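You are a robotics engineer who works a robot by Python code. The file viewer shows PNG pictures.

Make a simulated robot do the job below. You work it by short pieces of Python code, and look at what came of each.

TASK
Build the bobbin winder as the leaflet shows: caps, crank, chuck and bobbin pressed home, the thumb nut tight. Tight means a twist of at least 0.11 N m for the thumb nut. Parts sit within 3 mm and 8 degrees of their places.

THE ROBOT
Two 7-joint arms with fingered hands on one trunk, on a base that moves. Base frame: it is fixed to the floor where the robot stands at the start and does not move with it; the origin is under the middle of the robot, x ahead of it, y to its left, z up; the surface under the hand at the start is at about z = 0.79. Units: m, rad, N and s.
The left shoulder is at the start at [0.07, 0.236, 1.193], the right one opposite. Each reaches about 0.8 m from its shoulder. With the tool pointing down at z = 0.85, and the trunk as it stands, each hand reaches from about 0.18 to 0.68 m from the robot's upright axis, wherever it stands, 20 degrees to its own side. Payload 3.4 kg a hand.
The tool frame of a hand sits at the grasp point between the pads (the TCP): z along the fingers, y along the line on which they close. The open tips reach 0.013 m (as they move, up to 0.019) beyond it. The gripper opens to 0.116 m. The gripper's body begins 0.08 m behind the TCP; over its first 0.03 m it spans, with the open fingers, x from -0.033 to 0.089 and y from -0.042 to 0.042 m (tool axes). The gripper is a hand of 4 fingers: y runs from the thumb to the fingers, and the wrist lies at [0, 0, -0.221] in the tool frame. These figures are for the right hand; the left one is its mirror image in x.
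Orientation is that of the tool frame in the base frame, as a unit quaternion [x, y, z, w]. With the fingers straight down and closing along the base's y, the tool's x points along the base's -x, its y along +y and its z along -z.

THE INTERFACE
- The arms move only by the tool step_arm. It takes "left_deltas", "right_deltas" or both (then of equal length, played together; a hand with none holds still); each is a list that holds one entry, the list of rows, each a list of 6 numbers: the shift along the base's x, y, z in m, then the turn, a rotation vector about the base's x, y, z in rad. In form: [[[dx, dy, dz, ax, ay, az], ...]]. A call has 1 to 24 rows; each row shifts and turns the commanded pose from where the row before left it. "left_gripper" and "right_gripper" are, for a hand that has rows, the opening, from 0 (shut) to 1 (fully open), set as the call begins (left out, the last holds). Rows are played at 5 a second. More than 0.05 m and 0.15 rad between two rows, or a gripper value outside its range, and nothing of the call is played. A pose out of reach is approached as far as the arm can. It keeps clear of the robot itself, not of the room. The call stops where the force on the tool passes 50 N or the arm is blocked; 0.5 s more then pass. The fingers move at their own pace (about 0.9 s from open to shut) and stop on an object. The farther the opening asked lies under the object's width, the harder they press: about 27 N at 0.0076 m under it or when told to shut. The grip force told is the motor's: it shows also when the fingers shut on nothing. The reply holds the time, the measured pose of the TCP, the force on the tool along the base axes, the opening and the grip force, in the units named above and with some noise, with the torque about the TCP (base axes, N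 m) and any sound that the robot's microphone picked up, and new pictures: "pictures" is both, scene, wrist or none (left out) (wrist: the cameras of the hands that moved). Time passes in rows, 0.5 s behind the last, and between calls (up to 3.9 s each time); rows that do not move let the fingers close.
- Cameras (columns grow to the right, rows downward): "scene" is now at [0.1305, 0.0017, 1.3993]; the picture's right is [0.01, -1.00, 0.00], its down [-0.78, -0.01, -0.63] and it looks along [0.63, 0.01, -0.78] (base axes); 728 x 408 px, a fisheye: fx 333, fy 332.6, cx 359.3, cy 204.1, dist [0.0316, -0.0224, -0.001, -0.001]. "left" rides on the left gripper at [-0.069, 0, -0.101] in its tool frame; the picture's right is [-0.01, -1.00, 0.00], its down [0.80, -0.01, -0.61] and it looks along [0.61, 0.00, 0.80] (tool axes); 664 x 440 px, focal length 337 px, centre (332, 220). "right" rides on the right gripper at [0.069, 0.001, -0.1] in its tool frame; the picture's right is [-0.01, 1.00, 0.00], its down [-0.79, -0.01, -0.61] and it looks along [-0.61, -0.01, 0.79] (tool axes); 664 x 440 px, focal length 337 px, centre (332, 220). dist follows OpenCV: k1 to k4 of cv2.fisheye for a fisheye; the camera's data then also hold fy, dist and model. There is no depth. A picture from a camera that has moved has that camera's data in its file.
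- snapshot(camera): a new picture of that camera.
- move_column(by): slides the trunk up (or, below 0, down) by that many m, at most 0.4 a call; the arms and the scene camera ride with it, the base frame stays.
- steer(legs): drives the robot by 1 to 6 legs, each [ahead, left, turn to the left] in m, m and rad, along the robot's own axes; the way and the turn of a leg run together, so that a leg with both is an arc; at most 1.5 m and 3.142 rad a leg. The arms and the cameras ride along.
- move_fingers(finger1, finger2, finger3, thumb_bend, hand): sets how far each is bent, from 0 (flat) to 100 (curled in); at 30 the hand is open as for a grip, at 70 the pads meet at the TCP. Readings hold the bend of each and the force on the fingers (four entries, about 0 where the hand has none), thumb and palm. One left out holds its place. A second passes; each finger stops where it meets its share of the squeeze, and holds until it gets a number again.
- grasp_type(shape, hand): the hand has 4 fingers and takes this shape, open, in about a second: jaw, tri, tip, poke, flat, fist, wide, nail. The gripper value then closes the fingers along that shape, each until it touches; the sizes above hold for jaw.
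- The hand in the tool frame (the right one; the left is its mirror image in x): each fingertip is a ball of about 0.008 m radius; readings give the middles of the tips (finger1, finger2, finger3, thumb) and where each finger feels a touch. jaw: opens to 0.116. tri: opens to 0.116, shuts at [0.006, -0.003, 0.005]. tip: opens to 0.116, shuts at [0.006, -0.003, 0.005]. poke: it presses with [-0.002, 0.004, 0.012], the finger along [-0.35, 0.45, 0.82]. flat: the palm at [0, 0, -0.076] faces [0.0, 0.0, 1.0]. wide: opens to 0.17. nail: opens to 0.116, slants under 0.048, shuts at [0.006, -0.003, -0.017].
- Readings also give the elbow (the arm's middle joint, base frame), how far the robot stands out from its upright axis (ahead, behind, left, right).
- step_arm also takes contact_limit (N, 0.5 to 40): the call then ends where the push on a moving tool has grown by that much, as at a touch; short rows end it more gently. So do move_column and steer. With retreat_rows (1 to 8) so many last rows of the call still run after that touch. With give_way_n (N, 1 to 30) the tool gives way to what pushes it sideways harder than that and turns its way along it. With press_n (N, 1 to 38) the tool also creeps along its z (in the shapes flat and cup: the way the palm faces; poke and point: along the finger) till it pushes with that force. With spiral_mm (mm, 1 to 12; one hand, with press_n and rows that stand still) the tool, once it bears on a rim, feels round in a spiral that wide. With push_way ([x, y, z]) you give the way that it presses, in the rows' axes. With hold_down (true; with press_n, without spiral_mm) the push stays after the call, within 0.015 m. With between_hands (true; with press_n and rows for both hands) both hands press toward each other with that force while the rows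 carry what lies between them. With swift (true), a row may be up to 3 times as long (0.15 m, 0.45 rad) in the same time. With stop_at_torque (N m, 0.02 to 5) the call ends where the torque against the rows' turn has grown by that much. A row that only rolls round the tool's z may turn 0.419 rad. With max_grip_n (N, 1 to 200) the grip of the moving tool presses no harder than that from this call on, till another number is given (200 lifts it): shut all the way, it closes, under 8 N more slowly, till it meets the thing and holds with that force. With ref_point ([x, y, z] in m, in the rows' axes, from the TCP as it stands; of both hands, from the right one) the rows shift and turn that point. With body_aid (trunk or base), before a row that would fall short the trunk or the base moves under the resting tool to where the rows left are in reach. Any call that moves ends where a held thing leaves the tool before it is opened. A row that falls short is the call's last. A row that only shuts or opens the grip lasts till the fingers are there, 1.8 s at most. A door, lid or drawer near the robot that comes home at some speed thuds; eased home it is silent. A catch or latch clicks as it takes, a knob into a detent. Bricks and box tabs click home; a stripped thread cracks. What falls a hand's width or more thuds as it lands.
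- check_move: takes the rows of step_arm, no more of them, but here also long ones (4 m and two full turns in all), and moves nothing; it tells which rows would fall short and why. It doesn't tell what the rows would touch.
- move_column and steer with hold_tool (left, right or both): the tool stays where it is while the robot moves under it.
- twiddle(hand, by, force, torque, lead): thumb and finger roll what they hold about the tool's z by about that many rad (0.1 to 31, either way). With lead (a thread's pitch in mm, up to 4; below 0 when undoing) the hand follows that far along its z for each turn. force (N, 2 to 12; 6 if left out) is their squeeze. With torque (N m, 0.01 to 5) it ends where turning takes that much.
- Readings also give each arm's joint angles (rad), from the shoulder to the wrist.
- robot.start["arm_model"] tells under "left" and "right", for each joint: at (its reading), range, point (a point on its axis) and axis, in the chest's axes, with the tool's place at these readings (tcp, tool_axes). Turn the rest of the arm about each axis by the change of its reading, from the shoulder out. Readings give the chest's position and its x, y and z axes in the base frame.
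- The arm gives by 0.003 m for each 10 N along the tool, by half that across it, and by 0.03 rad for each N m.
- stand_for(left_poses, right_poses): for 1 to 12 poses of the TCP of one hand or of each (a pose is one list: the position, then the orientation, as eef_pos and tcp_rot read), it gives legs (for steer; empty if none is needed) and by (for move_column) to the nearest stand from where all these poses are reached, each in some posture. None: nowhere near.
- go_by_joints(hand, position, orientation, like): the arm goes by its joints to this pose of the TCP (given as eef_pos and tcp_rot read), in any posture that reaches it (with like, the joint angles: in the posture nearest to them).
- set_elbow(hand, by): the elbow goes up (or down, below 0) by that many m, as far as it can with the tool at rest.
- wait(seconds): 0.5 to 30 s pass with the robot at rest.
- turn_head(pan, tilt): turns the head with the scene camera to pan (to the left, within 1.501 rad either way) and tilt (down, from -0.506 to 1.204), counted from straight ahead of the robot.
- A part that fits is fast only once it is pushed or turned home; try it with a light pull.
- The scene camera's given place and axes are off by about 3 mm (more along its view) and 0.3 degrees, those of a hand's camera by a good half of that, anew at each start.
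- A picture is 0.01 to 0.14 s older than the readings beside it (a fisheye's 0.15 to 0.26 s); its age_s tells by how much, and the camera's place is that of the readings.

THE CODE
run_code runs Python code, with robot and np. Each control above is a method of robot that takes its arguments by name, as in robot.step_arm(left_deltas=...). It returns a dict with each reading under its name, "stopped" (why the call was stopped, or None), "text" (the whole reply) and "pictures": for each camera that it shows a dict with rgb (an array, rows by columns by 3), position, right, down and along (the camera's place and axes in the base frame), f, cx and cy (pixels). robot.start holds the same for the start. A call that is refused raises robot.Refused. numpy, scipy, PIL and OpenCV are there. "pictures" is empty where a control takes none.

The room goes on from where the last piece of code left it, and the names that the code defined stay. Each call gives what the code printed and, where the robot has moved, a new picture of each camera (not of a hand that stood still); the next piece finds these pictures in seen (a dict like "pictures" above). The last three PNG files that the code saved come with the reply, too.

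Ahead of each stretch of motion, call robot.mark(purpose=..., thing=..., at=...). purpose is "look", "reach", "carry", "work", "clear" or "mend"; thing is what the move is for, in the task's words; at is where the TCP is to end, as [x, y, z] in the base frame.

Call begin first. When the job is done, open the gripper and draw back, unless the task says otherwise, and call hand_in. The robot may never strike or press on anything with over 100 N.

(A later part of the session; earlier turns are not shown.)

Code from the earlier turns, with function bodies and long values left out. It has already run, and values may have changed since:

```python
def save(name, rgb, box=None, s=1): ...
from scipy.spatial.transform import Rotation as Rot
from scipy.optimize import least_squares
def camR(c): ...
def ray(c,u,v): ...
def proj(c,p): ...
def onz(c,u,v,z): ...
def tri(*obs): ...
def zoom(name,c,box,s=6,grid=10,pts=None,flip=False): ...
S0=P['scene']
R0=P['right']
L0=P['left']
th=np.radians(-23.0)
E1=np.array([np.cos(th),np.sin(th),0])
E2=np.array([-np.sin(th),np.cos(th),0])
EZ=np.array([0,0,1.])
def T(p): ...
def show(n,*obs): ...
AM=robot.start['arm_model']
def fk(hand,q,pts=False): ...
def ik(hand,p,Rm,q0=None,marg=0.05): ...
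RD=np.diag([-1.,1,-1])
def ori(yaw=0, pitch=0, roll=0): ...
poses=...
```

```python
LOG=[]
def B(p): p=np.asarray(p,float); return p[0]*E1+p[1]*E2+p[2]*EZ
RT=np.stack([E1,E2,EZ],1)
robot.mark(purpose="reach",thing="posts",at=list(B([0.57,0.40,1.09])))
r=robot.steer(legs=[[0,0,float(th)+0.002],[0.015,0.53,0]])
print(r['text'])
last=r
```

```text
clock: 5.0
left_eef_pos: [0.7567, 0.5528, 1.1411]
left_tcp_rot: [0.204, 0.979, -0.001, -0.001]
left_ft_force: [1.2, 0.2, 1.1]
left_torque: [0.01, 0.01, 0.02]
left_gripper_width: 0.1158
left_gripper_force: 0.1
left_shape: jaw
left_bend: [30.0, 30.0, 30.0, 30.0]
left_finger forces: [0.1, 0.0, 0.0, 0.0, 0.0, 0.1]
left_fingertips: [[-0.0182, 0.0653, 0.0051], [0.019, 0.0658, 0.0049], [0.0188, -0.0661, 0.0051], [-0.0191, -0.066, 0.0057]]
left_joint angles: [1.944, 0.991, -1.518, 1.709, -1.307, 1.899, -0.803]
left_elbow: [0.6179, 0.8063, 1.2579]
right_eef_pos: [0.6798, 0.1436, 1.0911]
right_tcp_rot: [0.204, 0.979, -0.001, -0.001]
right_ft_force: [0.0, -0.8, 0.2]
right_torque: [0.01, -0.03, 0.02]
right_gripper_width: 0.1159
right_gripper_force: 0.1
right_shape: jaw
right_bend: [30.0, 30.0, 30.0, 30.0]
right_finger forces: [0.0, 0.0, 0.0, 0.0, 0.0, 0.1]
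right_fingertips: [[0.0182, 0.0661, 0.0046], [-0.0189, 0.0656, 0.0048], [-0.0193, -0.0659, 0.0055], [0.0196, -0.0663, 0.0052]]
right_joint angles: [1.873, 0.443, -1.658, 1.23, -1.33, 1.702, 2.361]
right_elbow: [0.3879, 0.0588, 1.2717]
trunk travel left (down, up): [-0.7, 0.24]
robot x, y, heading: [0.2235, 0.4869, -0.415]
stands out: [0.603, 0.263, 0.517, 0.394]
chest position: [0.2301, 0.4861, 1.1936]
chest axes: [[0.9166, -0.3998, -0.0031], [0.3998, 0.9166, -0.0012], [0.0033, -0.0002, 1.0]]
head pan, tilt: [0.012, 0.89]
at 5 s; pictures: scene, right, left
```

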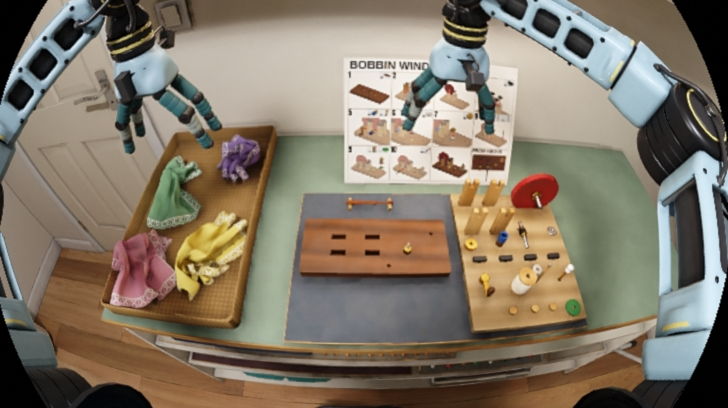

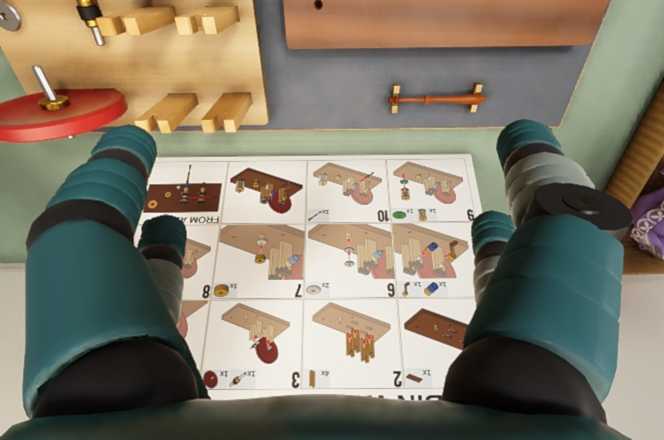

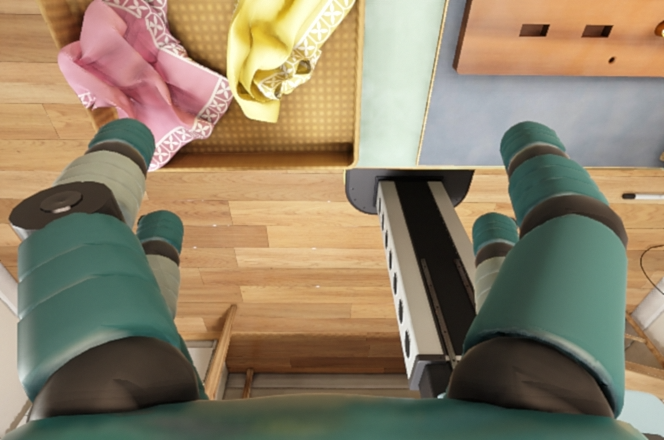

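```python
def snap(cam,n=4):
    ps=[robot.snapshot(camera=cam)['pictures'][cam] for _ in range(n)]
    c=dict(ps[-1]); c['rgb']=np.clip(np.mean([p['rgb'].astype(float) for p in ps],0)+.5,0,255).astype(np.uint8)
    for k in ('position','right','down','along'): c[k]=np.mean([p[k] for p in ps],0)
    c['spread']=np.std([p['position'] for p in ps],0)
    return c
R1=snap('right',8);S1=snap('scene',8);L1=snap('left',4)
print(R1['spread'],S1['spread'],R1['position'],seen['right']['position'])
zoom('a.png',R1,(300,150,490,305),7,0,flip=True)
zoom('b.png',R1,(130,150,320,305),7,0,flip=True)
zoom('c.png',R1,(190,290,480,405),5,0,flip=True)
```

```text
[0. 0. 0.] [0. 0. 0.] [0.6179 0.1718 1.1932] [0.6179 0.1718 1.1932]
at 5 s; pictures: a.png, b.png, c.png
```

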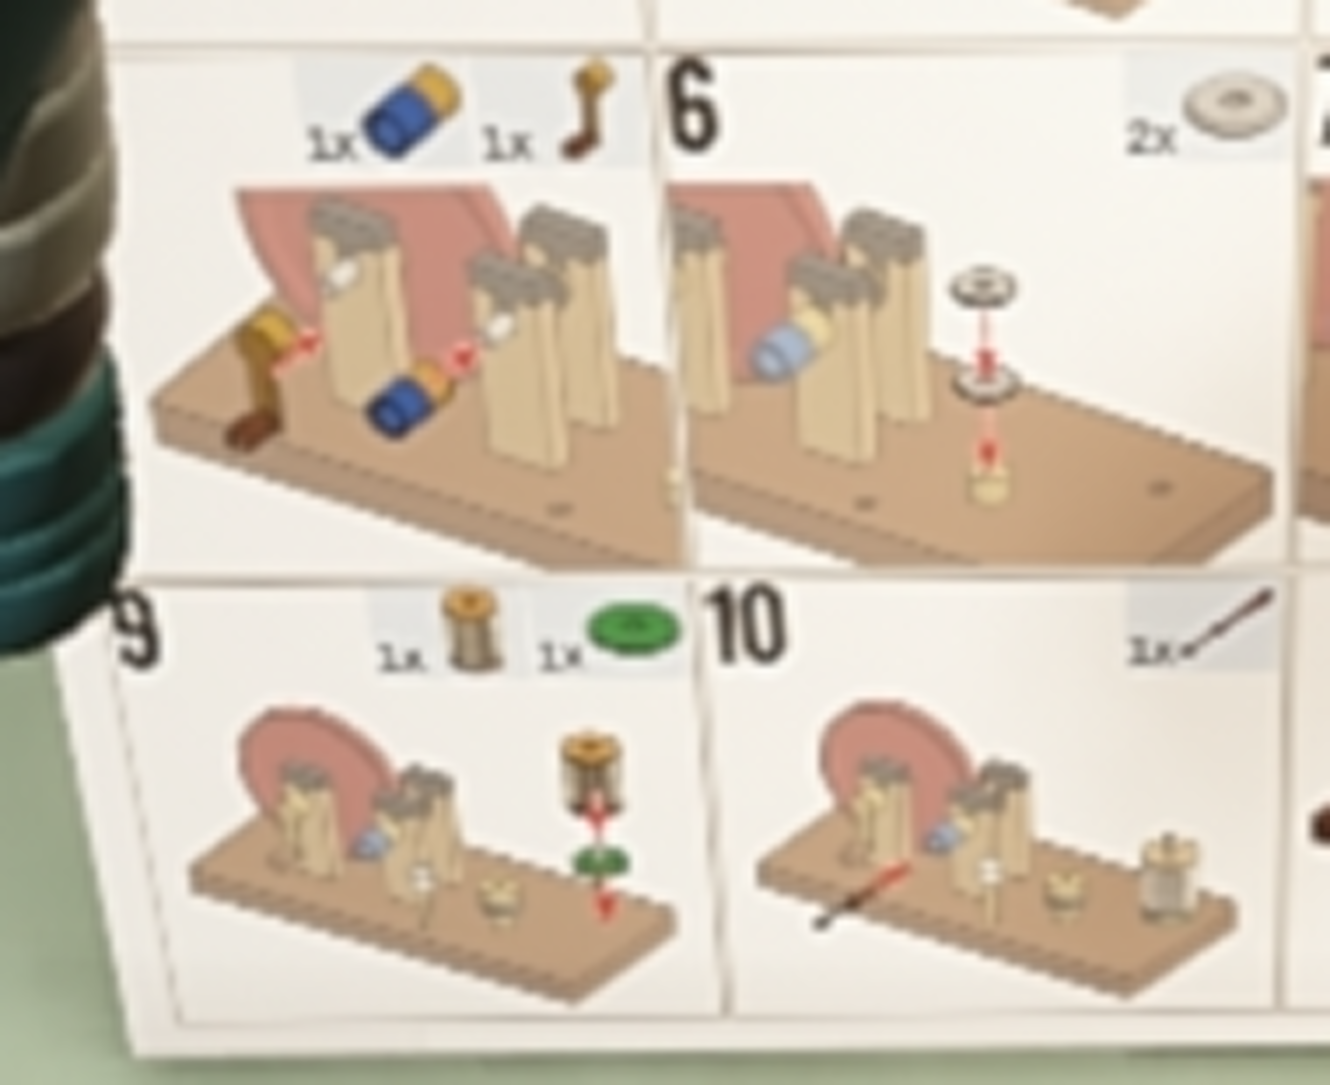

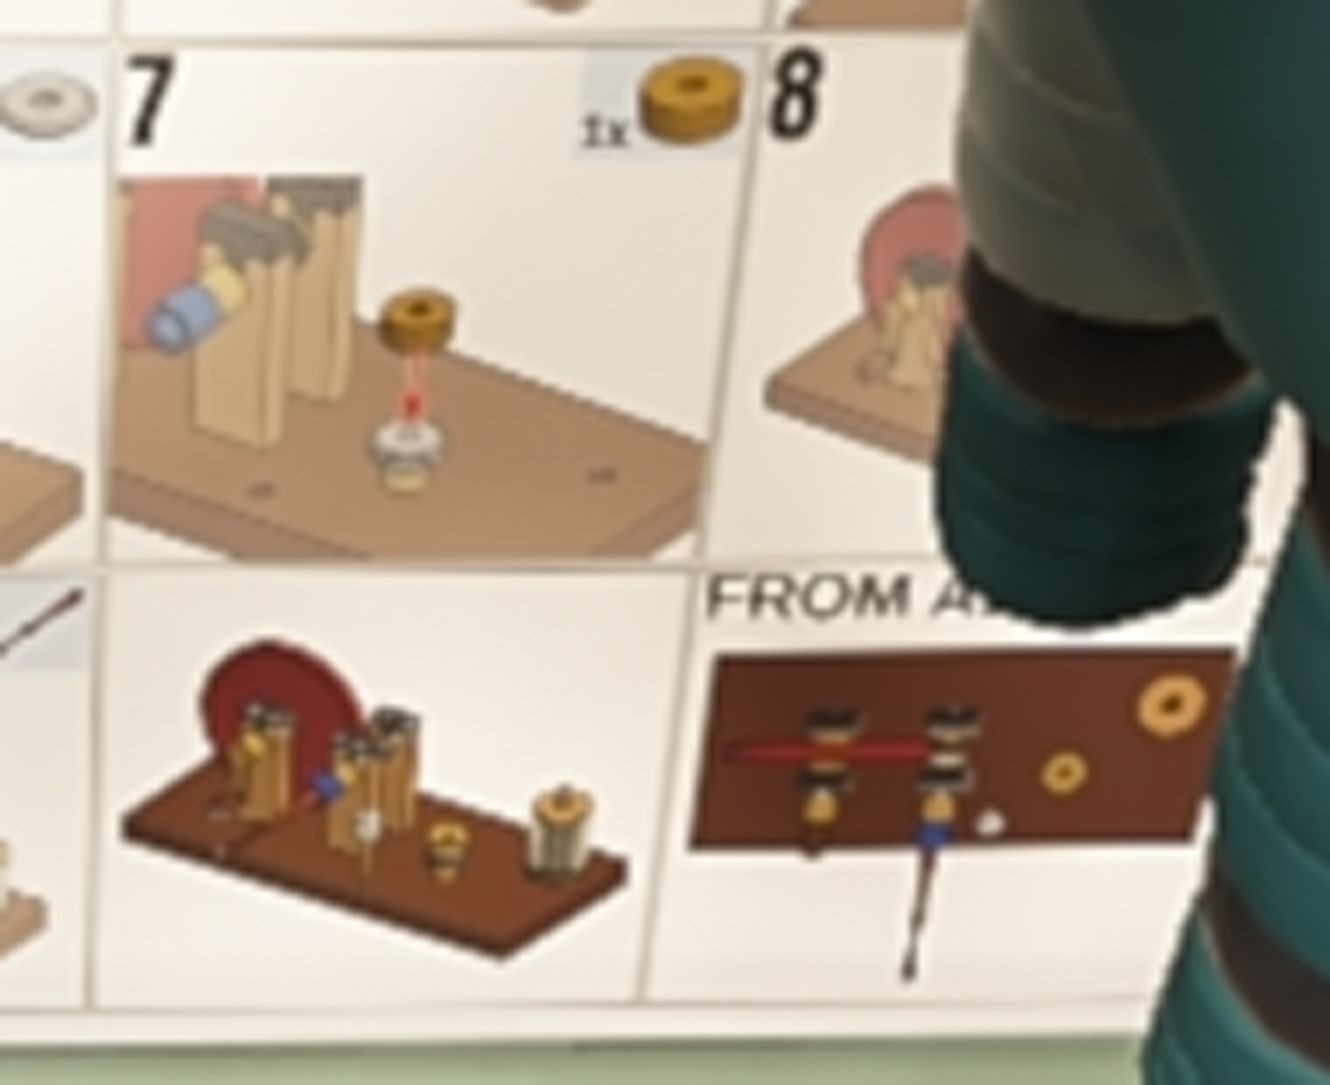

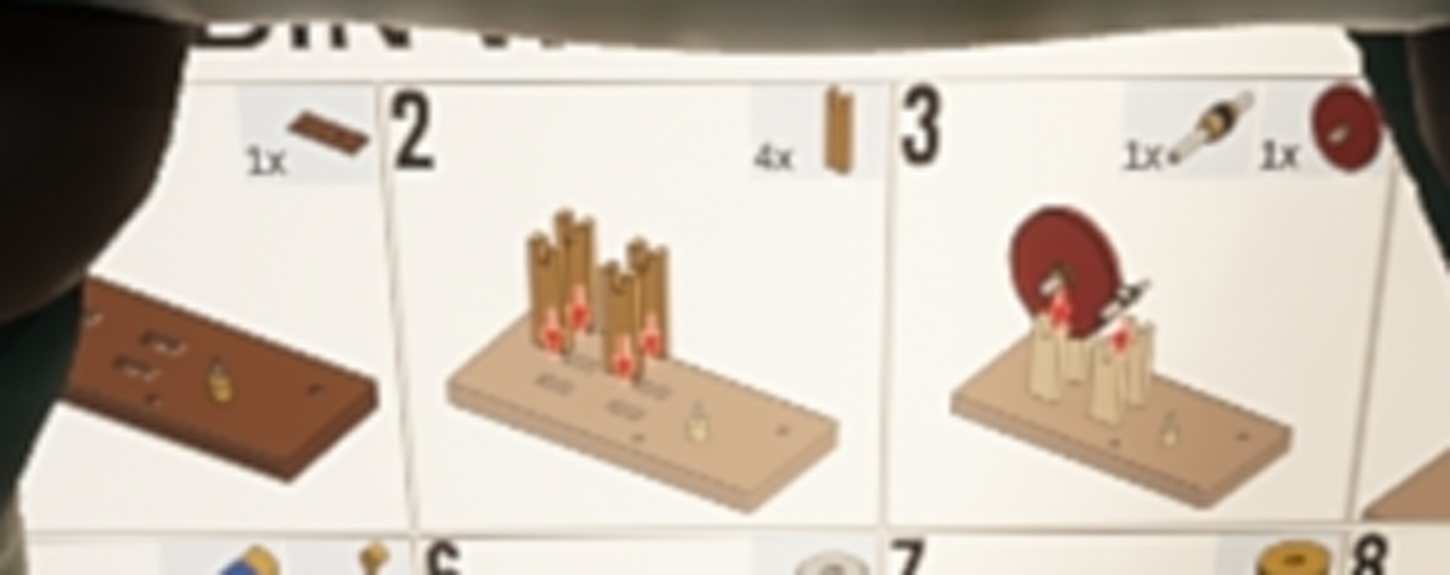

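```python
zoom('a.png',R1,(0,0,280,150),5,20)
zoom('b.png',R1,(270,0,630,140),4,20)
zoom('c.png',L1,(440,0,664,90),6,20)
```

```text
at 5 s; pictures: a.png, b.png, c.png
```

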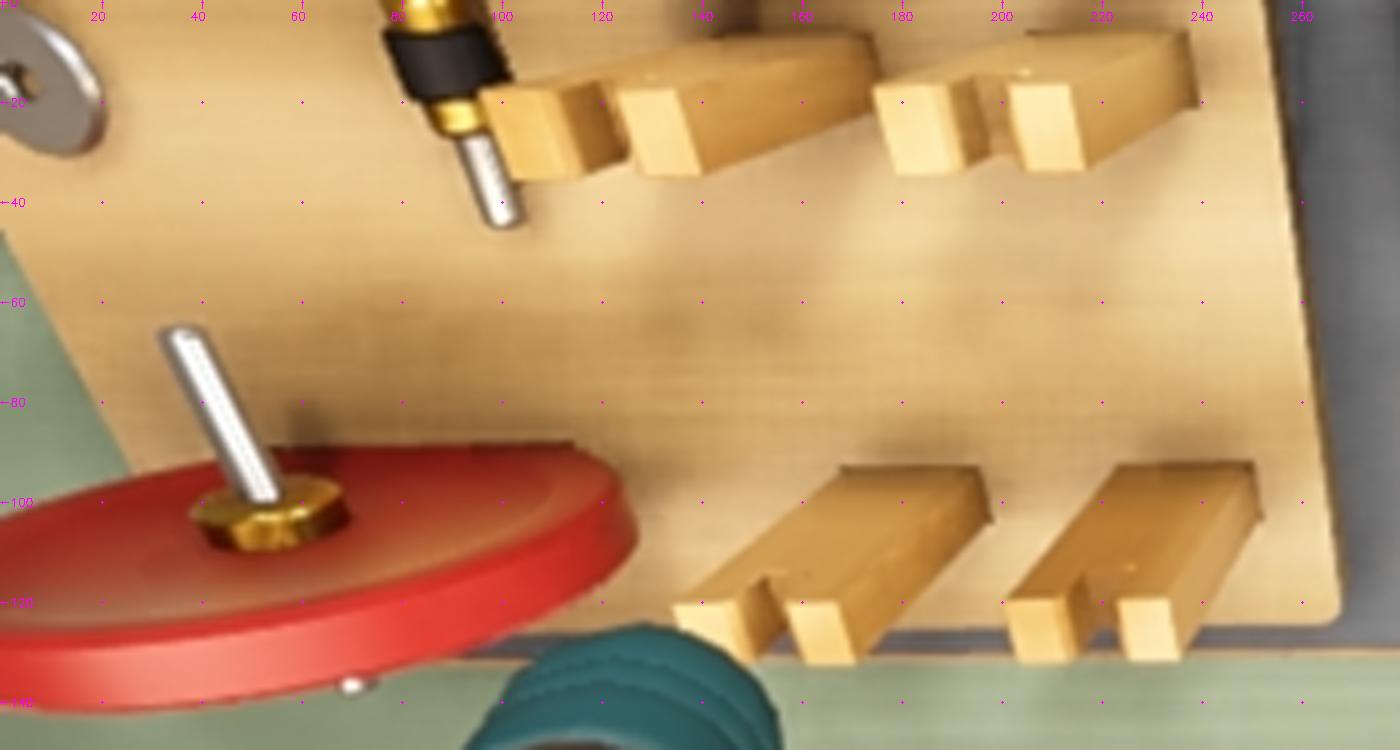

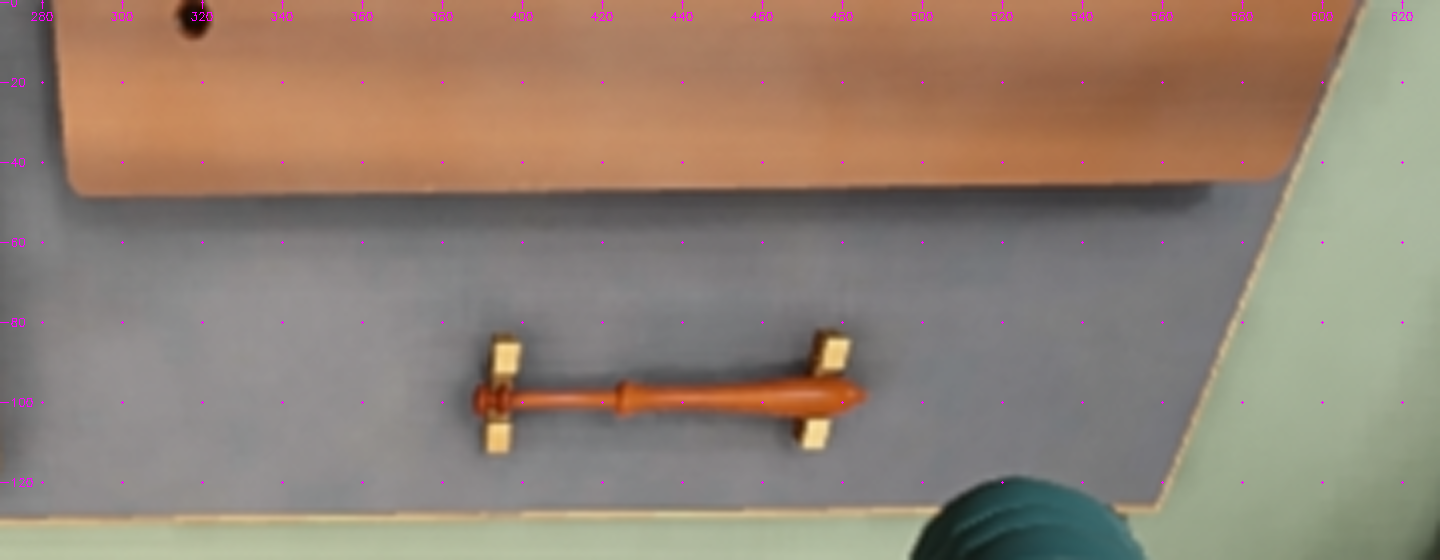

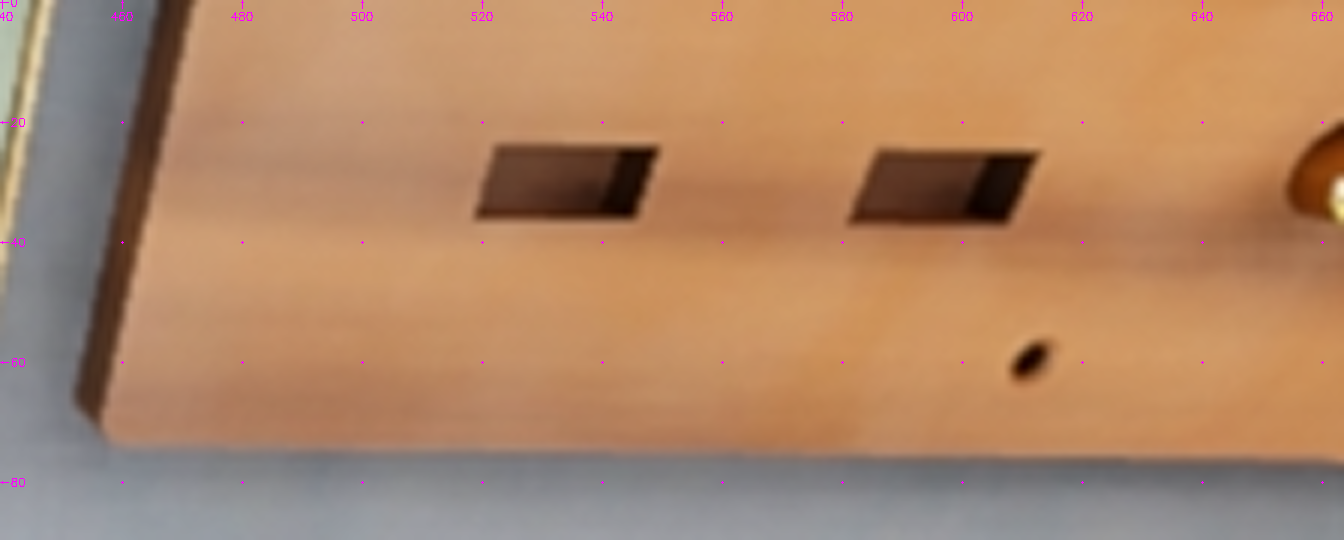

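```python
zoom('a.png',S1,(290,185,460,290),8,10)
zoom('b.png',S1,(440,165,600,340),7,10)
```

```text
at 5 s; pictures: a.png, b.png
```

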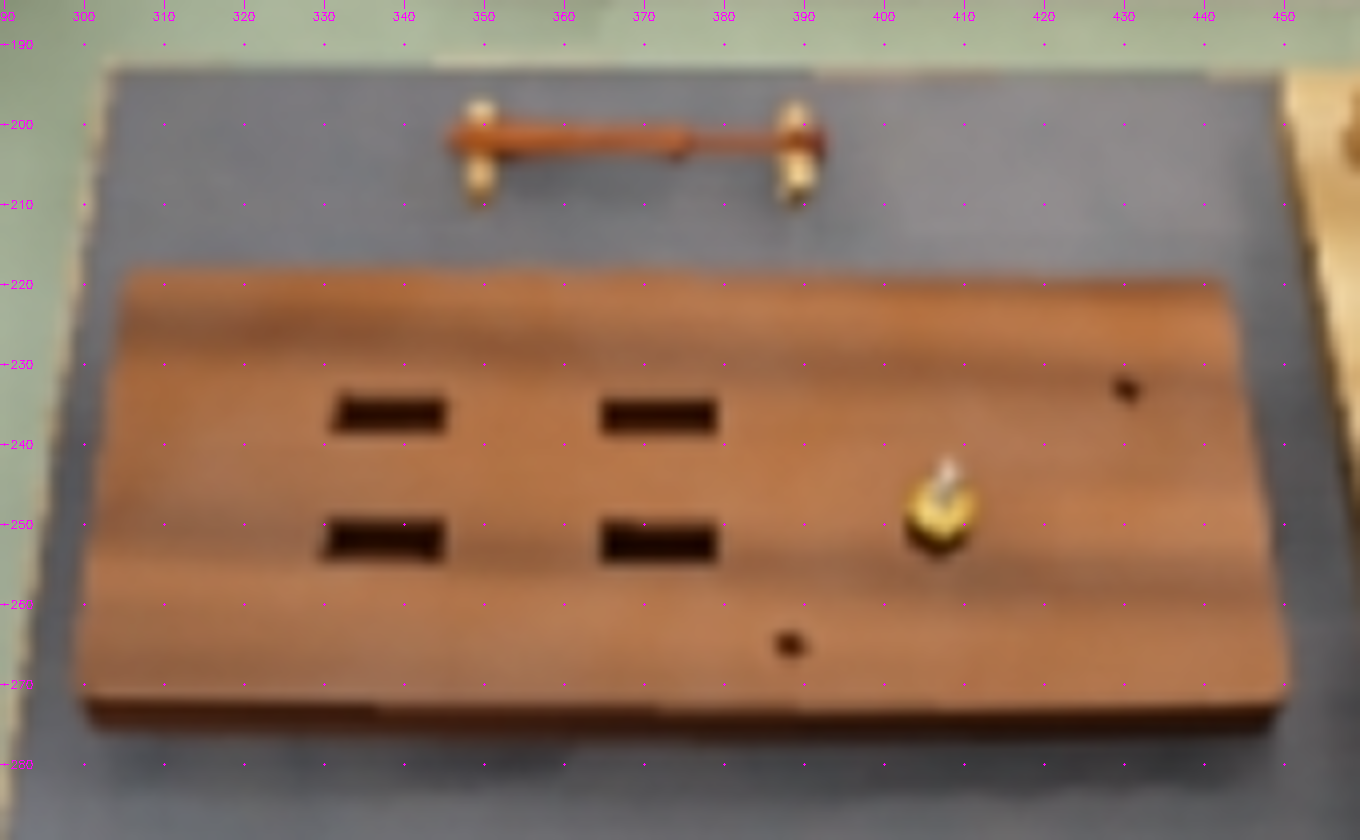

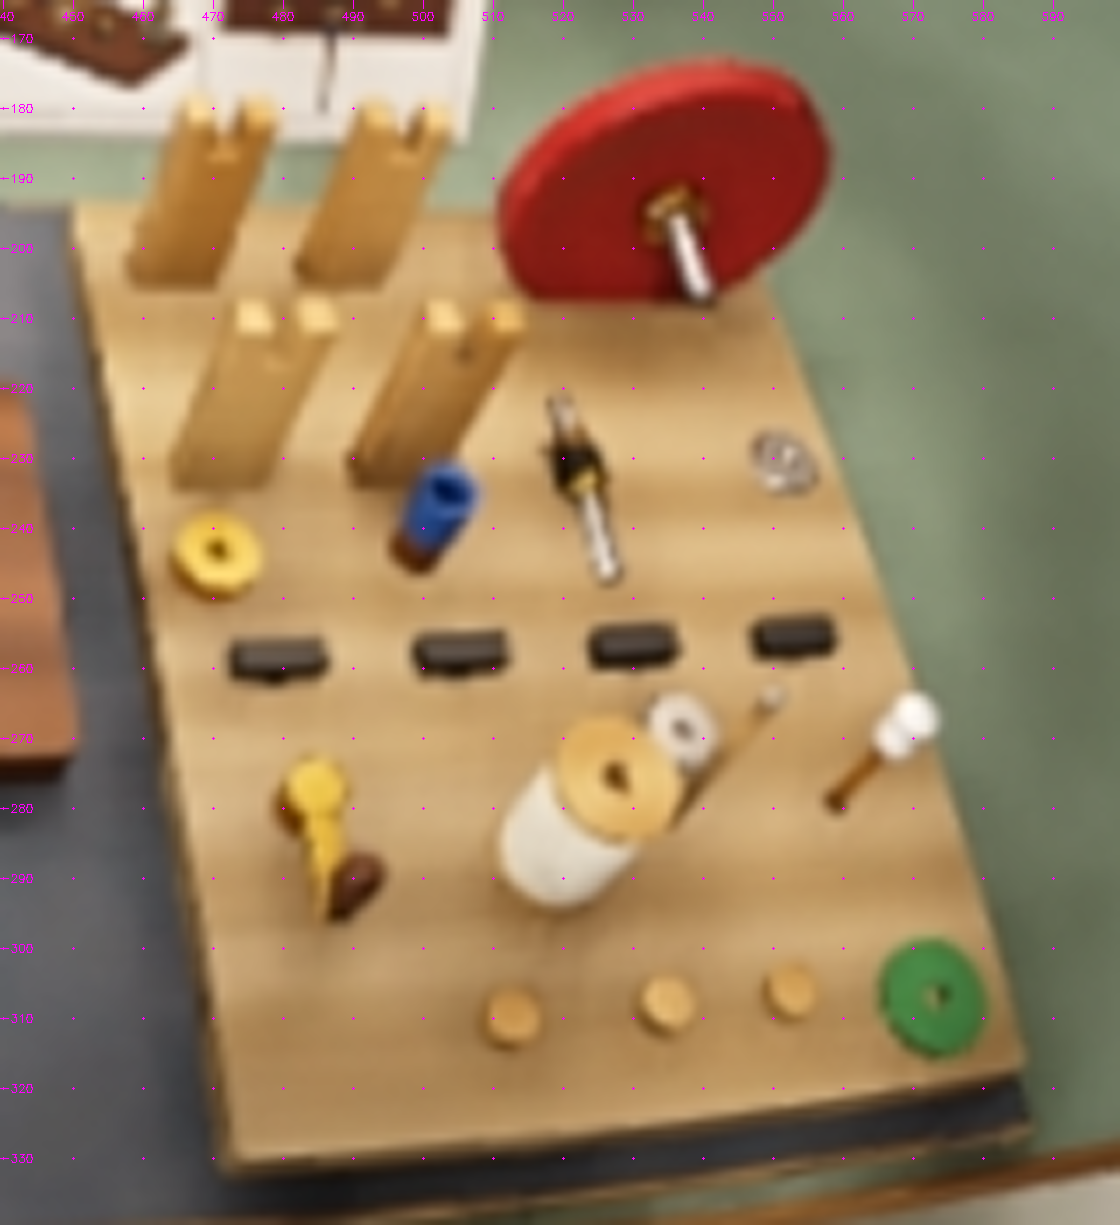

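```python
def unz(x0,y0,s): return lambda X,Y:(x0+(X+.5)/s-.5,y0+(Y+.5)/s-.5)
V={'S0':(S0,'scene',0),'R0':(R0,'right',0),'L0':(L0,'left',0),'S1':(S1,'scene',1),'R1':(R1,'right',1),'L1':(L1,'left',1)}
OBS={}
def ob(view,uz,**k):
    for n,xy in k.items(): OBS.setdefault(n,{})[view]=uz(*xy)
ob('R1',unz(0,0,5),p1mm=(873,84),p1mp=(1068,82),p1pp=(1087,171),p1pm=(892,175),p2mm=(480,89),p2mp=(673,88),p2pp=(702,174),p2pm=(510,180),
   p3mm=(1007,599),p3mp=(1170,598),p3pp=(1181,660),p3pm=(1017,661),p4mm=(672,604),p4mp=(836,600),p4pp=(857,663),waxF=(180,330),spB=(505,222),disc1=(18,80),
   k4m=(838,466),k4p=(980,464),k3m=(1115,464),k3p=(1254,461))
ob('R1',unz(270,0,4),bh=(194,17),bobT=(866,397),bobH=(473,401),cr1=(507,357),cr2=(498,437),cr3=(834,353),cr4=(815,433),matBL=(1160,509))
ob('R0',unz(260,0,3.5),p2mm=(770,323),p2pm=(742,365),p2mp=(867,370),p2pp=(838,408),p4pm=(567,622),p4mm=(590,587),p4mp=(677,622),p4pp=(657,655),
   p3pm=(738,690),p3mm=(765,657),p3mp=(843,690),p3pp=(817,722),waxF=(361,298),spB=(483,275),spF=(607,28),disc1=(262,62),bh=(1111,455),nut=(992,268),chuck=(808,202),cap1=(1032,124),k4m=(537,476),k3m=(684,538),studc=(1374,412))
ob('L0',unz(380,0,5),spool=(873,269),disc2=(1078,165),felt=(953,652),pin=(1144,336),guide=(1288,438),btn1=(535,393),btn2=(698,482),btn3=(828,552),guideb=(1124,375))
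ob('L1',unz(440,0,6),s2pp=(494,145),s2pm=(661,146),s2mm=(636,218),s2mp=(474,218),s4pp=(877,150),s4pm=(1042,151),s4mm=(1008,225),s4mp=(848,224),fh=(1031,360))
ob('S1',unz(290,185,8),s2pp=(328,520),s2pm=(446,520),s2mm=(444,561),s2mp=(323,560),s4pp=(600,522),s4pm=(716,522),s4mm=(717,563),s4mp=(599,563),fh=(790,645),bh=(1126,390),bobT=(445,141),bobH=(827,143),cr1=(798,176),cr2=(795,114),cr3=(480,175),cr4=(481,111),matBL=(110,67),studc=(941,507))
ob('S1',unz(440,165,7),nut=(218,550),chuck=(450,489),disc1=(784,462),spool=(617,776),disc2=(682,730),felt=(935,994),pin=(773,697),guide=(913,716),btn1=(514,1017),btn2=(668,1001),btn3=(793,991),guideb=(836,802),waxF=(703,295),spF=(609,575),spB=(559,401),cap1=(282,655))
ob('S0',unz(180,125,5),nut=(722,408),chuck=(873,421),disc1=(1213,526),spool=(801,613),disc2=(969,648),felt=(1031,912),pin=(921,600),guide=(1072,682),btn1=(689,749),btn2=(806,799),btn3=(908,842),guideb=(1059,750),waxF=(1160,365),spF=(999,532),spB=(1055,423),bh=(599,315),fh=(352,368),cap1=(718,481),studc=(450,330))
def adj(c,m,bs=None):
    c=dict(c); Rc=camR(c); p=np.array(c['position'])+Rc@m[:3]; Rc=Rc@Rot.from_rotvec(m[3:6]).as_matrix()
    if bs is not None:
        Rb=Rot.from_rotvec([0,0,bs[2]]).as_matrix(); p=Rb@p+[bs[0],bs[1],0]; Rc=Rb@Rc
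    c['position']=p; c['right'],c['down'],c['along']=Rc.T; return c
def BA(verbose=True):
    names=[n for n in OBS if len(OBS[n])>=2]; vs=list(V)
    X0=np.array([tri(*[(V[v][0],*uv) for v,uv in OBS[n].items()])[0] for n in names])
    ci={'scene':0,'right':1,'left':2}
    def cams(x):
        return {v:adj(V[v][0],x[6*ci[V[v][1]]:6*ci[V[v][1]]+6]+x[21+6*i:27+6*i],x[18:21] if V[v][2]==0 else None) for i,v in enumerate(vs)}
    n0=21+6*len(vs)
    sig=np.r_[[.002,.002,.004,.005,.005,.005],[.0015,.0015,.002,.003,.003,.003]*2,[.003,.003,.004],[.0003,.0003,.0003,.0012,.0012,.0012]*len(vs)]
    idx={v:[i for i,n in enumerate(names) if v in OBS[n]] for v in vs}
    uv={v:np.array([OBS[names[i]][v] for i in idx[v]]) for v in vs}
    def f(x):
        C=cams(x); X=x[n0:].reshape(-1,3)
        return np.concatenate([x[:n0]/sig]+[((proj(C[v],X[idx[v]])-uv[v])/0.35).ravel() for v in vs if len(idx[v])])
    s=least_squares(f,np.r_[np.zeros(n0),X0.ravel()],loss='soft_l1',x_scale=.001)
    C=cams(s.x); X=dict(zip(names,s.x[n0:].reshape(-1,3)))
    print('mounts',s.x[:18].reshape(3,6),'base',s.x[18:21])
    if verbose:
        for n in names: print(n,T(X[n]),{v:np.round(proj(C[v],X[n])-OBS[n][v],1).tolist() for v in OBS[n]})
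    return C,X,dict(scene=s.x[:6],right=s.x[6:12],left=s.x[12:18])
C,X,MNT=BA()
```

```text
mounts [[ 0.0011  0.0009  0.0002  0.0005 -0.0015  0.0001]
 [ 0.0005  0.0003  0.0018 -0.001   0.0024  0.0037]
 [-0.0001  0.0008 -0.0007 -0.002   0.0001  0.0013]] base [-0.0003  0.0005 -0.0014]
p2mm [0.5326 0.2209 0.8957] {'R1': [0.0, 0.4], 'R0': [0.1, -0.4]}
p2mp [0.533  0.2504 0.896 ] {'R1': [0.0, 0.2], 'R0': [0.1, -0.2]}
p2pp [0.5441 0.2505 0.8956] {'R1': [-0.0, -0.4], 'R0': [-0.1, 0.4]}
p2pm [0.5442 0.2208 0.8963] {'R1': [-0.0, -0.4], 'R0': [-0.1, 0.4]}
p3mm [0.6128 0.2802 0.8948] {'R1': [-0.0, -0.3], 'R0': [-0.1, 0.3]}
p3mp [0.6136 0.3094 0.8943] {'R1': [-0.0, -0.1], 'R0': [-0.1, 0.1]}
p3pp [0.6254 0.3092 0.8948] {'R1': [0.0, 0.2], 'R0': [0.1, -0.2]}
p3pm [0.6247 0.2792 0.8955] {'R1': [0.0, 0.1], 'R0': [0.1, -0.2]}
p4mm [0.6123 0.2198 0.8952] {'R1': [-0.0, -0.3], 'R0': [-0.1, 0.3]}
p4mp [0.6125 0.2493 0.8948] {'R1': [-0.0, -0.1], 'R0': [-0.1, 0.1]}
p4pp [0.6239 0.2499 0.8956] {'R1': [-0.0, -0.3], 'R0': [-0.1, 0.3]}
waxF [0.5718 0.1318 0.8656] {'R1': [-0.1, 0.6], 'R0': [0.0, -0.3], 'S1': [-0.4, -0.2], 'S0': [-0.5, 0.4]}
spB [0.5622 0.1709 0.8213] {'R1': [-0.0, -0.1], 'R0': [-0.1, -0.1], 'S1': [-0.5, -0.0], 'S0': [0.0, -0.8]}
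disc1 [0.5365 0.0891 0.8206] {'R1': [0.1, -0.0], 'R0': [-0.0, -0.3], 'S1': [-0.0, -0.2], 'S0': [0.1, -0.4]}
k4m [0.6118 0.2199 0.8178] {'R1': [0.0, 0.3], 'R0': [0.1, -0.3]}
k3m [0.6129 0.2795 0.8163] {'R1': [0.0, 0.2], 'R0': [0.1, -0.2]}
bh [0.5333 0.3873 0.8232] {'R1': [0.0, 0.2], 'R0': [0.1, -0.2], 'S1': [0.1, 0.0], 'S0': [-0.1, 0.1]}
bobT [0.627  0.5696 0.812 ] {'R1': [-0.1, -0.1], 'S1': [-0.2, -0.2]}
bobH [0.6259 0.4605 0.812 ] {'R1': [0.0, 0.0], 'S1': [0.0, 0.0]}
cr1 [0.6146 0.4691 0.811 ] {'R1': [0.1, 0.0], 'S1': [0.1, 0.1]}
cr2 [0.6363 0.4685 0.8119] {'R1': [0.1, 0.1], 'S1': [0.3, 0.2]}
cr3 [0.6157 0.5589 0.8097] {'R1': [0.0, 0.0], 'S1': [0.1, 0.1]}
cr4 [0.6375 0.5585 0.8109] {'R1': [0.1, 0.1], 'S1': [0.3, 0.3]}
matBL [0.666  0.6719 0.8006] {'R1': [-0.1, -0.2], 'S1': [-0.2, -0.6]}
spF [0.4947 0.1711 0.8216] {'R0': [0.1, 0.1], 'S1': [0.2, -0.0], 'S0': [-0.0, 0.5]}
nut [0.5031 0.3051 0.8294] {'R0': [0.0, 0.1], 'S1': [0.1, 0.1], 'S0': [0.0, 0.1]}
chuck [0.5085 0.2345 0.8498] {'R0': [0.1, 0.2], 'S1': [0.3, 0.5], 'S0': [0.1, 0.1]}
cap1 [0.4695 0.2904 0.8252] {'R0': [-0.0, -0.0], 'S1': [0.0, -0.2], 'S0': [-0.1, 0.1]}
studc [0.491  0.4417 0.8345] {'R0': [-0.1, -0.1], 'S1': [-0.0, 0.0], 'S0': [-0.1, -0.5]}
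spool [0.4024 0.2166 0.8668] {'L0': [0.1, -0.1], 'S1': [0.0, 0.4], 'S0': [-0.1, -0.0]}
disc2 [0.4391 0.1618 0.8209] {'L0': [0.0, 0.0], 'S1': [-0.1, 0.0], 'S0': [-0.0, 0.0]}
felt [0.3439 0.0977 0.821 ] {'L0': [0.0, 0.0], 'S1': [-0.1, 0.3], 'S0': [0.1, -0.2]}
pin [0.4132 0.1724 0.8886] {'L0': [-0.1, -0.1], 'S1': [0.3, -0.1], 'S0': [-0.1, 0.0]}
guide [0.4125 0.1127 0.8711] {'L0': [-0.0, -0.1], 'S1': [0.3, -0.0], 'S0': [-0.1, 0.1]}
btn1 [0.3524 0.2422 0.8235] {'L0': [-0.1, 0.1], 'S1': [-0.1, -0.2], 'S0': [0.3, -0.1]}
btn2 [0.3518 0.1922 0.8238] {'L0': [-0.1, -0.0], 'S1': [0.1, 0.1], 'S0': [0.1, -0.2]}
btn3 [0.351  0.1497 0.8234] {'L0': [-0.1, 0.1], 'S1': [-0.1, -0.2], 'S0': [0.2, -0.1]}
guideb [0.4116 0.1127 0.8182] {'L0': [0.2, 0.1], 'S1': [-0.4, 0.1], 'S0': [-0.1, 0.1]}
s2pp [0.4952 0.5952 0.8209] {'L1': [0.1, -0.0], 'S1': [-0.2, 0.2]}
s2pm [0.4951 0.5653 0.8216] {'L1': [0.1, -0.0], 'S1': [-0.1, 0.1]}
s2mm [0.4834 0.5653 0.8214] {'L1': [0.0, -0.0], 'S1': [-0.0, 0.0]}
s2mp [0.4835 0.5954 0.8216] {'L1': [-0.0, 0.0], 'S1': [0.0, -0.0]}
s4pp [0.4945 0.5263 0.8223] {'L1': [0.0, -0.0], 'S1': [-0.0, 0.0]}
s4pm [0.4943 0.4968 0.8231] {'L1': [-0.1, 0.0], 'S1': [0.1, -0.1]}
s4mm [0.4824 0.497  0.823 ] {'L1': [-0.1, 0.0], 'S1': [0.1, -0.1]}
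s4mp [0.4826 0.5264 0.8226] {'L1': [-0.0, 0.0], 'S1': [0.1, -0.1]}
fh [0.4591 0.4802 0.822 ] {'L1': [0.0, 0.0], 'S1': [-0.1, 0.1], 'S0': [0.1, -0.0]}
at 5 s; pictures: none, as the robot has not moved
```

```python
from scipy.spatial.transform import Slerp
for uv in [unz(270,0,4)(90,196),unz(270,0,4)(1260,181)]: print(T(onz(C['R1'],*uv,0.822)))
for uv in [unz(440,0,6)(130,443),unz(440,0,6)(1335,463)]: print(T(onz(C['L1'],*uv,0.822)))
def pose(hand,r=None):
    r=r or last
    return T(r[hand+'_eef_pos']),RT.T@Rot.from_quat(r[hand+'_tcp_rot']).as_matrix()
def ypr(Rm):
    e=Rot.from_matrix(Rm@RD.T).as_euler('zyx',degrees=True); return np.array([e[0],-e[1],e[2]])
CMD={h:pose(h) for h in ('left','right')}
def rep(hand,r=None):
    r=r or last; p,Rm=pose(hand,r)
    ex=[l for l in r['text'].split('\n') if not l.startswith(('left_','right_','clock','trunk','robot x','stands','chest','head','at '))]
    print(f"t={r['clock']} {hand} p={p} ypr={np.round(ypr(Rm),1)} F={np.round(T(r[hand+'_ft_force']),1)} Tq={np.round(T(r[hand+'_torque']),2)} w={r[hand+'_gripper_width']} g={r[hand+'_gripper_force']} ff={r[hand+'_finger forces']} stop={r['stopped']}",ex)
def mkrows(p0,R0_,keys,v=0.04,w=0.13,rad=0.03,acc=0.35):
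    # keys: (pos, rot or None, [speed per row]); corners are rounded
    Ps=[np.array(p0,float)];Rs=[R0_];vs=[]
    for k in keys:
        Ps.append(np.array(k[0],float));Rs.append(Rs[-1] if k[1] is None else k[1]);vs.append(k[2] if len(k)>2 else v)
    n=len(keys); sl=Slerp(np.arange(n+1),Rot.from_matrix(np.array(Rs)))
    ts=np.linspace(0,n,200*n+1); Pa=np.array(Ps)
    pp=np.stack([np.interp(ts,np.arange(n+1),Pa[:,j]) for j in range(3)],1)
    for i in range(1,n):
        l0=np.linalg.norm(Pa[i]-Pa[i-1]);l1=np.linalg.norm(Pa[i+1]-Pa[i])
        if min(l0,l1)<1e-5: continue
        rr=min(rad,.45*l0,.45*l1); t0=i-rr/l0;t1=i+rr/l1
        A=Pa[i]+(Pa[i-1]-Pa[i])*rr/l0;Cc=Pa[i]+(Pa[i+1]-Pa[i])*rr/l1
        m=(ts>t0)&(ts<t1); u=np.interp(ts[m],[t0,i,t1],[0,.5,1])[:,None]
        pp[m]=(1-u)**2*A+2*u*(1-u)*Pa[i]+u*u*Cc
    rr=sl(ts); dp=np.linalg.norm(np.diff(pp,axis=0),axis=1); dw=(rr[1:]*rr[:-1].inv()).magnitude()
    vv=np.array(vs)[np.minimum(ts[:-1].astype(int),n-1)]
    ds=np.maximum(dp/v,dw/w)+1e-9; lim=np.minimum(ds/np.maximum(dp/vv,1e-12),1.0)
    sp=np.r_[0.12,lim]; sp[-1]=min(sp[-1],0.08)
    for i in range(1,len(sp)): sp[i]=min(sp[i],np.sqrt(sp[i-1]**2+2*acc*ds[i-1]))
    for i in range(len(sp)-2,-1,-1): sp[i]=min(sp[i],np.sqrt(sp[i+1]**2+2*acc*ds[i]))
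    tt=np.r_[0,np.cumsum(ds/((sp[1:]+sp[:-1])/2))]; N=max(1,int(np.ceil(tt[-1]-0.02)))
    tk=np.interp(np.linspace(0,tt[-1],N+1),tt,ts)
    pk=np.stack([np.interp(tk,ts,pp[:,j]) for j in range(3)],1); rk=sl(np.clip(tk,0,n))
    rows=np.c_[np.diff(pk,axis=0)@RT.T,(rk[1:]*rk[:-1].inv()).as_rotvec()@RT.T]
    return rows,Ps[-1],Rs[-1]
def step(hand,rows,w=None,quiet=False,**kw):
    global last
    a={hand+'_deltas':[np.asarray(rows,float).tolist()]}
    if w is not None: a[hand+'_gripper']=float(np.clip(w/0.116,0,1))
    last=robot.step_arm(**a,**kw); LOG.append(last['text'])
    if not quiet: rep(hand)
    return last
def go(hand,keys,grip=None,hold=0,v=0.04,w=0.13,rad=0.03,dry=False,**kw):
    rows,p,Rm=mkrows(*CMD[hand],keys,v,w,rad)
    if hold: rows=np.r_[rows,np.zeros((hold,6))]
    if dry:
        print(len(rows),robot.check_move(**{hand+'_deltas':[rows[:24].tolist()]})['text']); return rows
    for i in range(0,len(rows),24):
        r=step(hand,rows[i:i+24],grip,**kw)
        if r['stopped']: CMD[hand]=pose(hand); return r
    CMD[hand]=(p,Rm) if not any(k in kw for k in('press_n','give_way_n')) else pose(hand)
    return r
def mark(purpose,thing,p): robot.mark(purpose=purpose,thing=thing,at=[float(x) for x in B(p)])
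def cam(name,n=3):
    c=snap(name,n); c2=adj(c,MNT[name]); c2['raw']=c
    if name!='scene': c2['tcp']=pose(name)
    return c2
def pj(c,p): return proj(c,np.asarray(p,float)@RT.T)
def oz(c,uv,z): return T(onz(c,uv[0],uv[1],z))
for n in ('p1mm','p1mp','p1pp','p1pm'): print(n,oz(C['R1'],OBS[n]['R1'],0.8955))
print(CMD['right'][0],ypr(CMD['right'][1]))
rows=go('right',[([0.538,0.295,0.94],ori(90))],dry=True); print(rows)
```

```text
[0.5702 0.3597 0.822 ]
[0.5729 0.6492 0.822 ]
[0.4443 0.65   0.822 ]
[0.4402 0.4105 0.822 ]
p1mm [0.533  0.2806 0.8955]
p1mp [0.5333 0.3101 0.8955]
p1pp [0.5452 0.3103 0.8955]
p1pm [0.5452 0.2798 0.8955]
[0.5697 0.3978 1.0911] [-0.5411 -0.0901 -0.1347]
15 every row is in reach
right fingertips at the last pose, as now bent (base frame): [[0.541, 0.069, 0.936], [0.556, 0.104, 0.936], [0.677, 0.052, 0.936], [0.663, 0.017, 0.936]]
[[-0.0016 -0.0019 -0.0035  0.0001 -0.      0.0363]
 [-0.0034 -0.0041 -0.0075  0.0002 -0.      0.0785]
 [-0.0052 -0.0061 -0.0112  0.0002 -0.      0.1176]
 [-0.0055 -0.0065 -0.012   0.0002 -0.      0.1254]
 [-0.0055 -0.0065 -0.012   0.0002 -0.      0.1254]
 [-0.0055 -0.0065 -0.012   0.0002 -0.      0.1254]
 [-0.0055 -0.0065 -0.012   0.0002 -0.      0.1254]
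 [-0.0055 -0.0065 -0.012   0.0002 -0.      0.1254]
 [-0.0055 -0.0065 -0.012   0.0002 -0.      0.1254]
 [-0.0055 -0.0065 -0.012   0.0002 -0.      0.1254]
 [-0.0055 -0.0065 -0.012   0.0002 -0.      0.1254]
 [-0.0055 -0.0065 -0.012   0.0002 -0.      0.1254]
 [-0.005  -0.0059 -0.0109  0.0002 -0.      0.1143]
 [-0.0032 -0.0038 -0.007   0.0001 -0.      0.0736]
 [-0.0014 -0.0016 -0.003   0.0001 -0.      0.0312]]
at 5 s; pictures: scene
```

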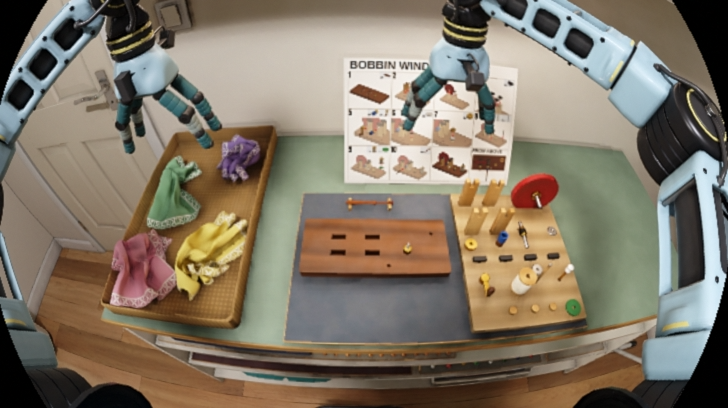

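```python
YW=-0.7
mark("reach","post",[0.539,0.2952,0.886])
go('right',[([0.539,0.2952,0.925],ori(90+YW))],grip=0.034)
print(last['right_fingertips'],last['right_joint angles'],last['chest position'])
R2=cam('right')
zoom('a.png',R2,(130,0,530,330),3.3,20,pts=[pj(R2,oz(C['R1'],OBS[n]['R1'],0.8955)) for n in ('p1mm','p1mp','p1pp','p1pm')]+[proj(R2,X[n]) for n in ('bh','fh','s2pp','s2mm','s4pp','s4mm','studc','nut')])
```

```text
t=9.1 right p=[0.5385 0.2943 0.9255] ypr=[89.1  0.  -0.2] F=[ 0.7 -0.3  0. ] Tq=[ 0.02 -0.02  0.  ] w=0.0336 g=0.1 ff=[0.1, 0.0, 0.1, 0.0, 0.0, 0.1] stop=None ["right joints allow a turn about the tool's z of: [2.269, -3.665]"]
[[0.0194, 0.0259, 0.005], [-0.0188, 0.0249, 0.0051], [-0.0185, -0.0243, 0.0052], [0.019, -0.0244, 0.0051]] [1.585, 0.82, -1.726, 1.559, -1.564, 1.424, 0.744] [0.2298, 0.4842, 1.1928]
at 9 s; pictures: scene, right, a.png
```

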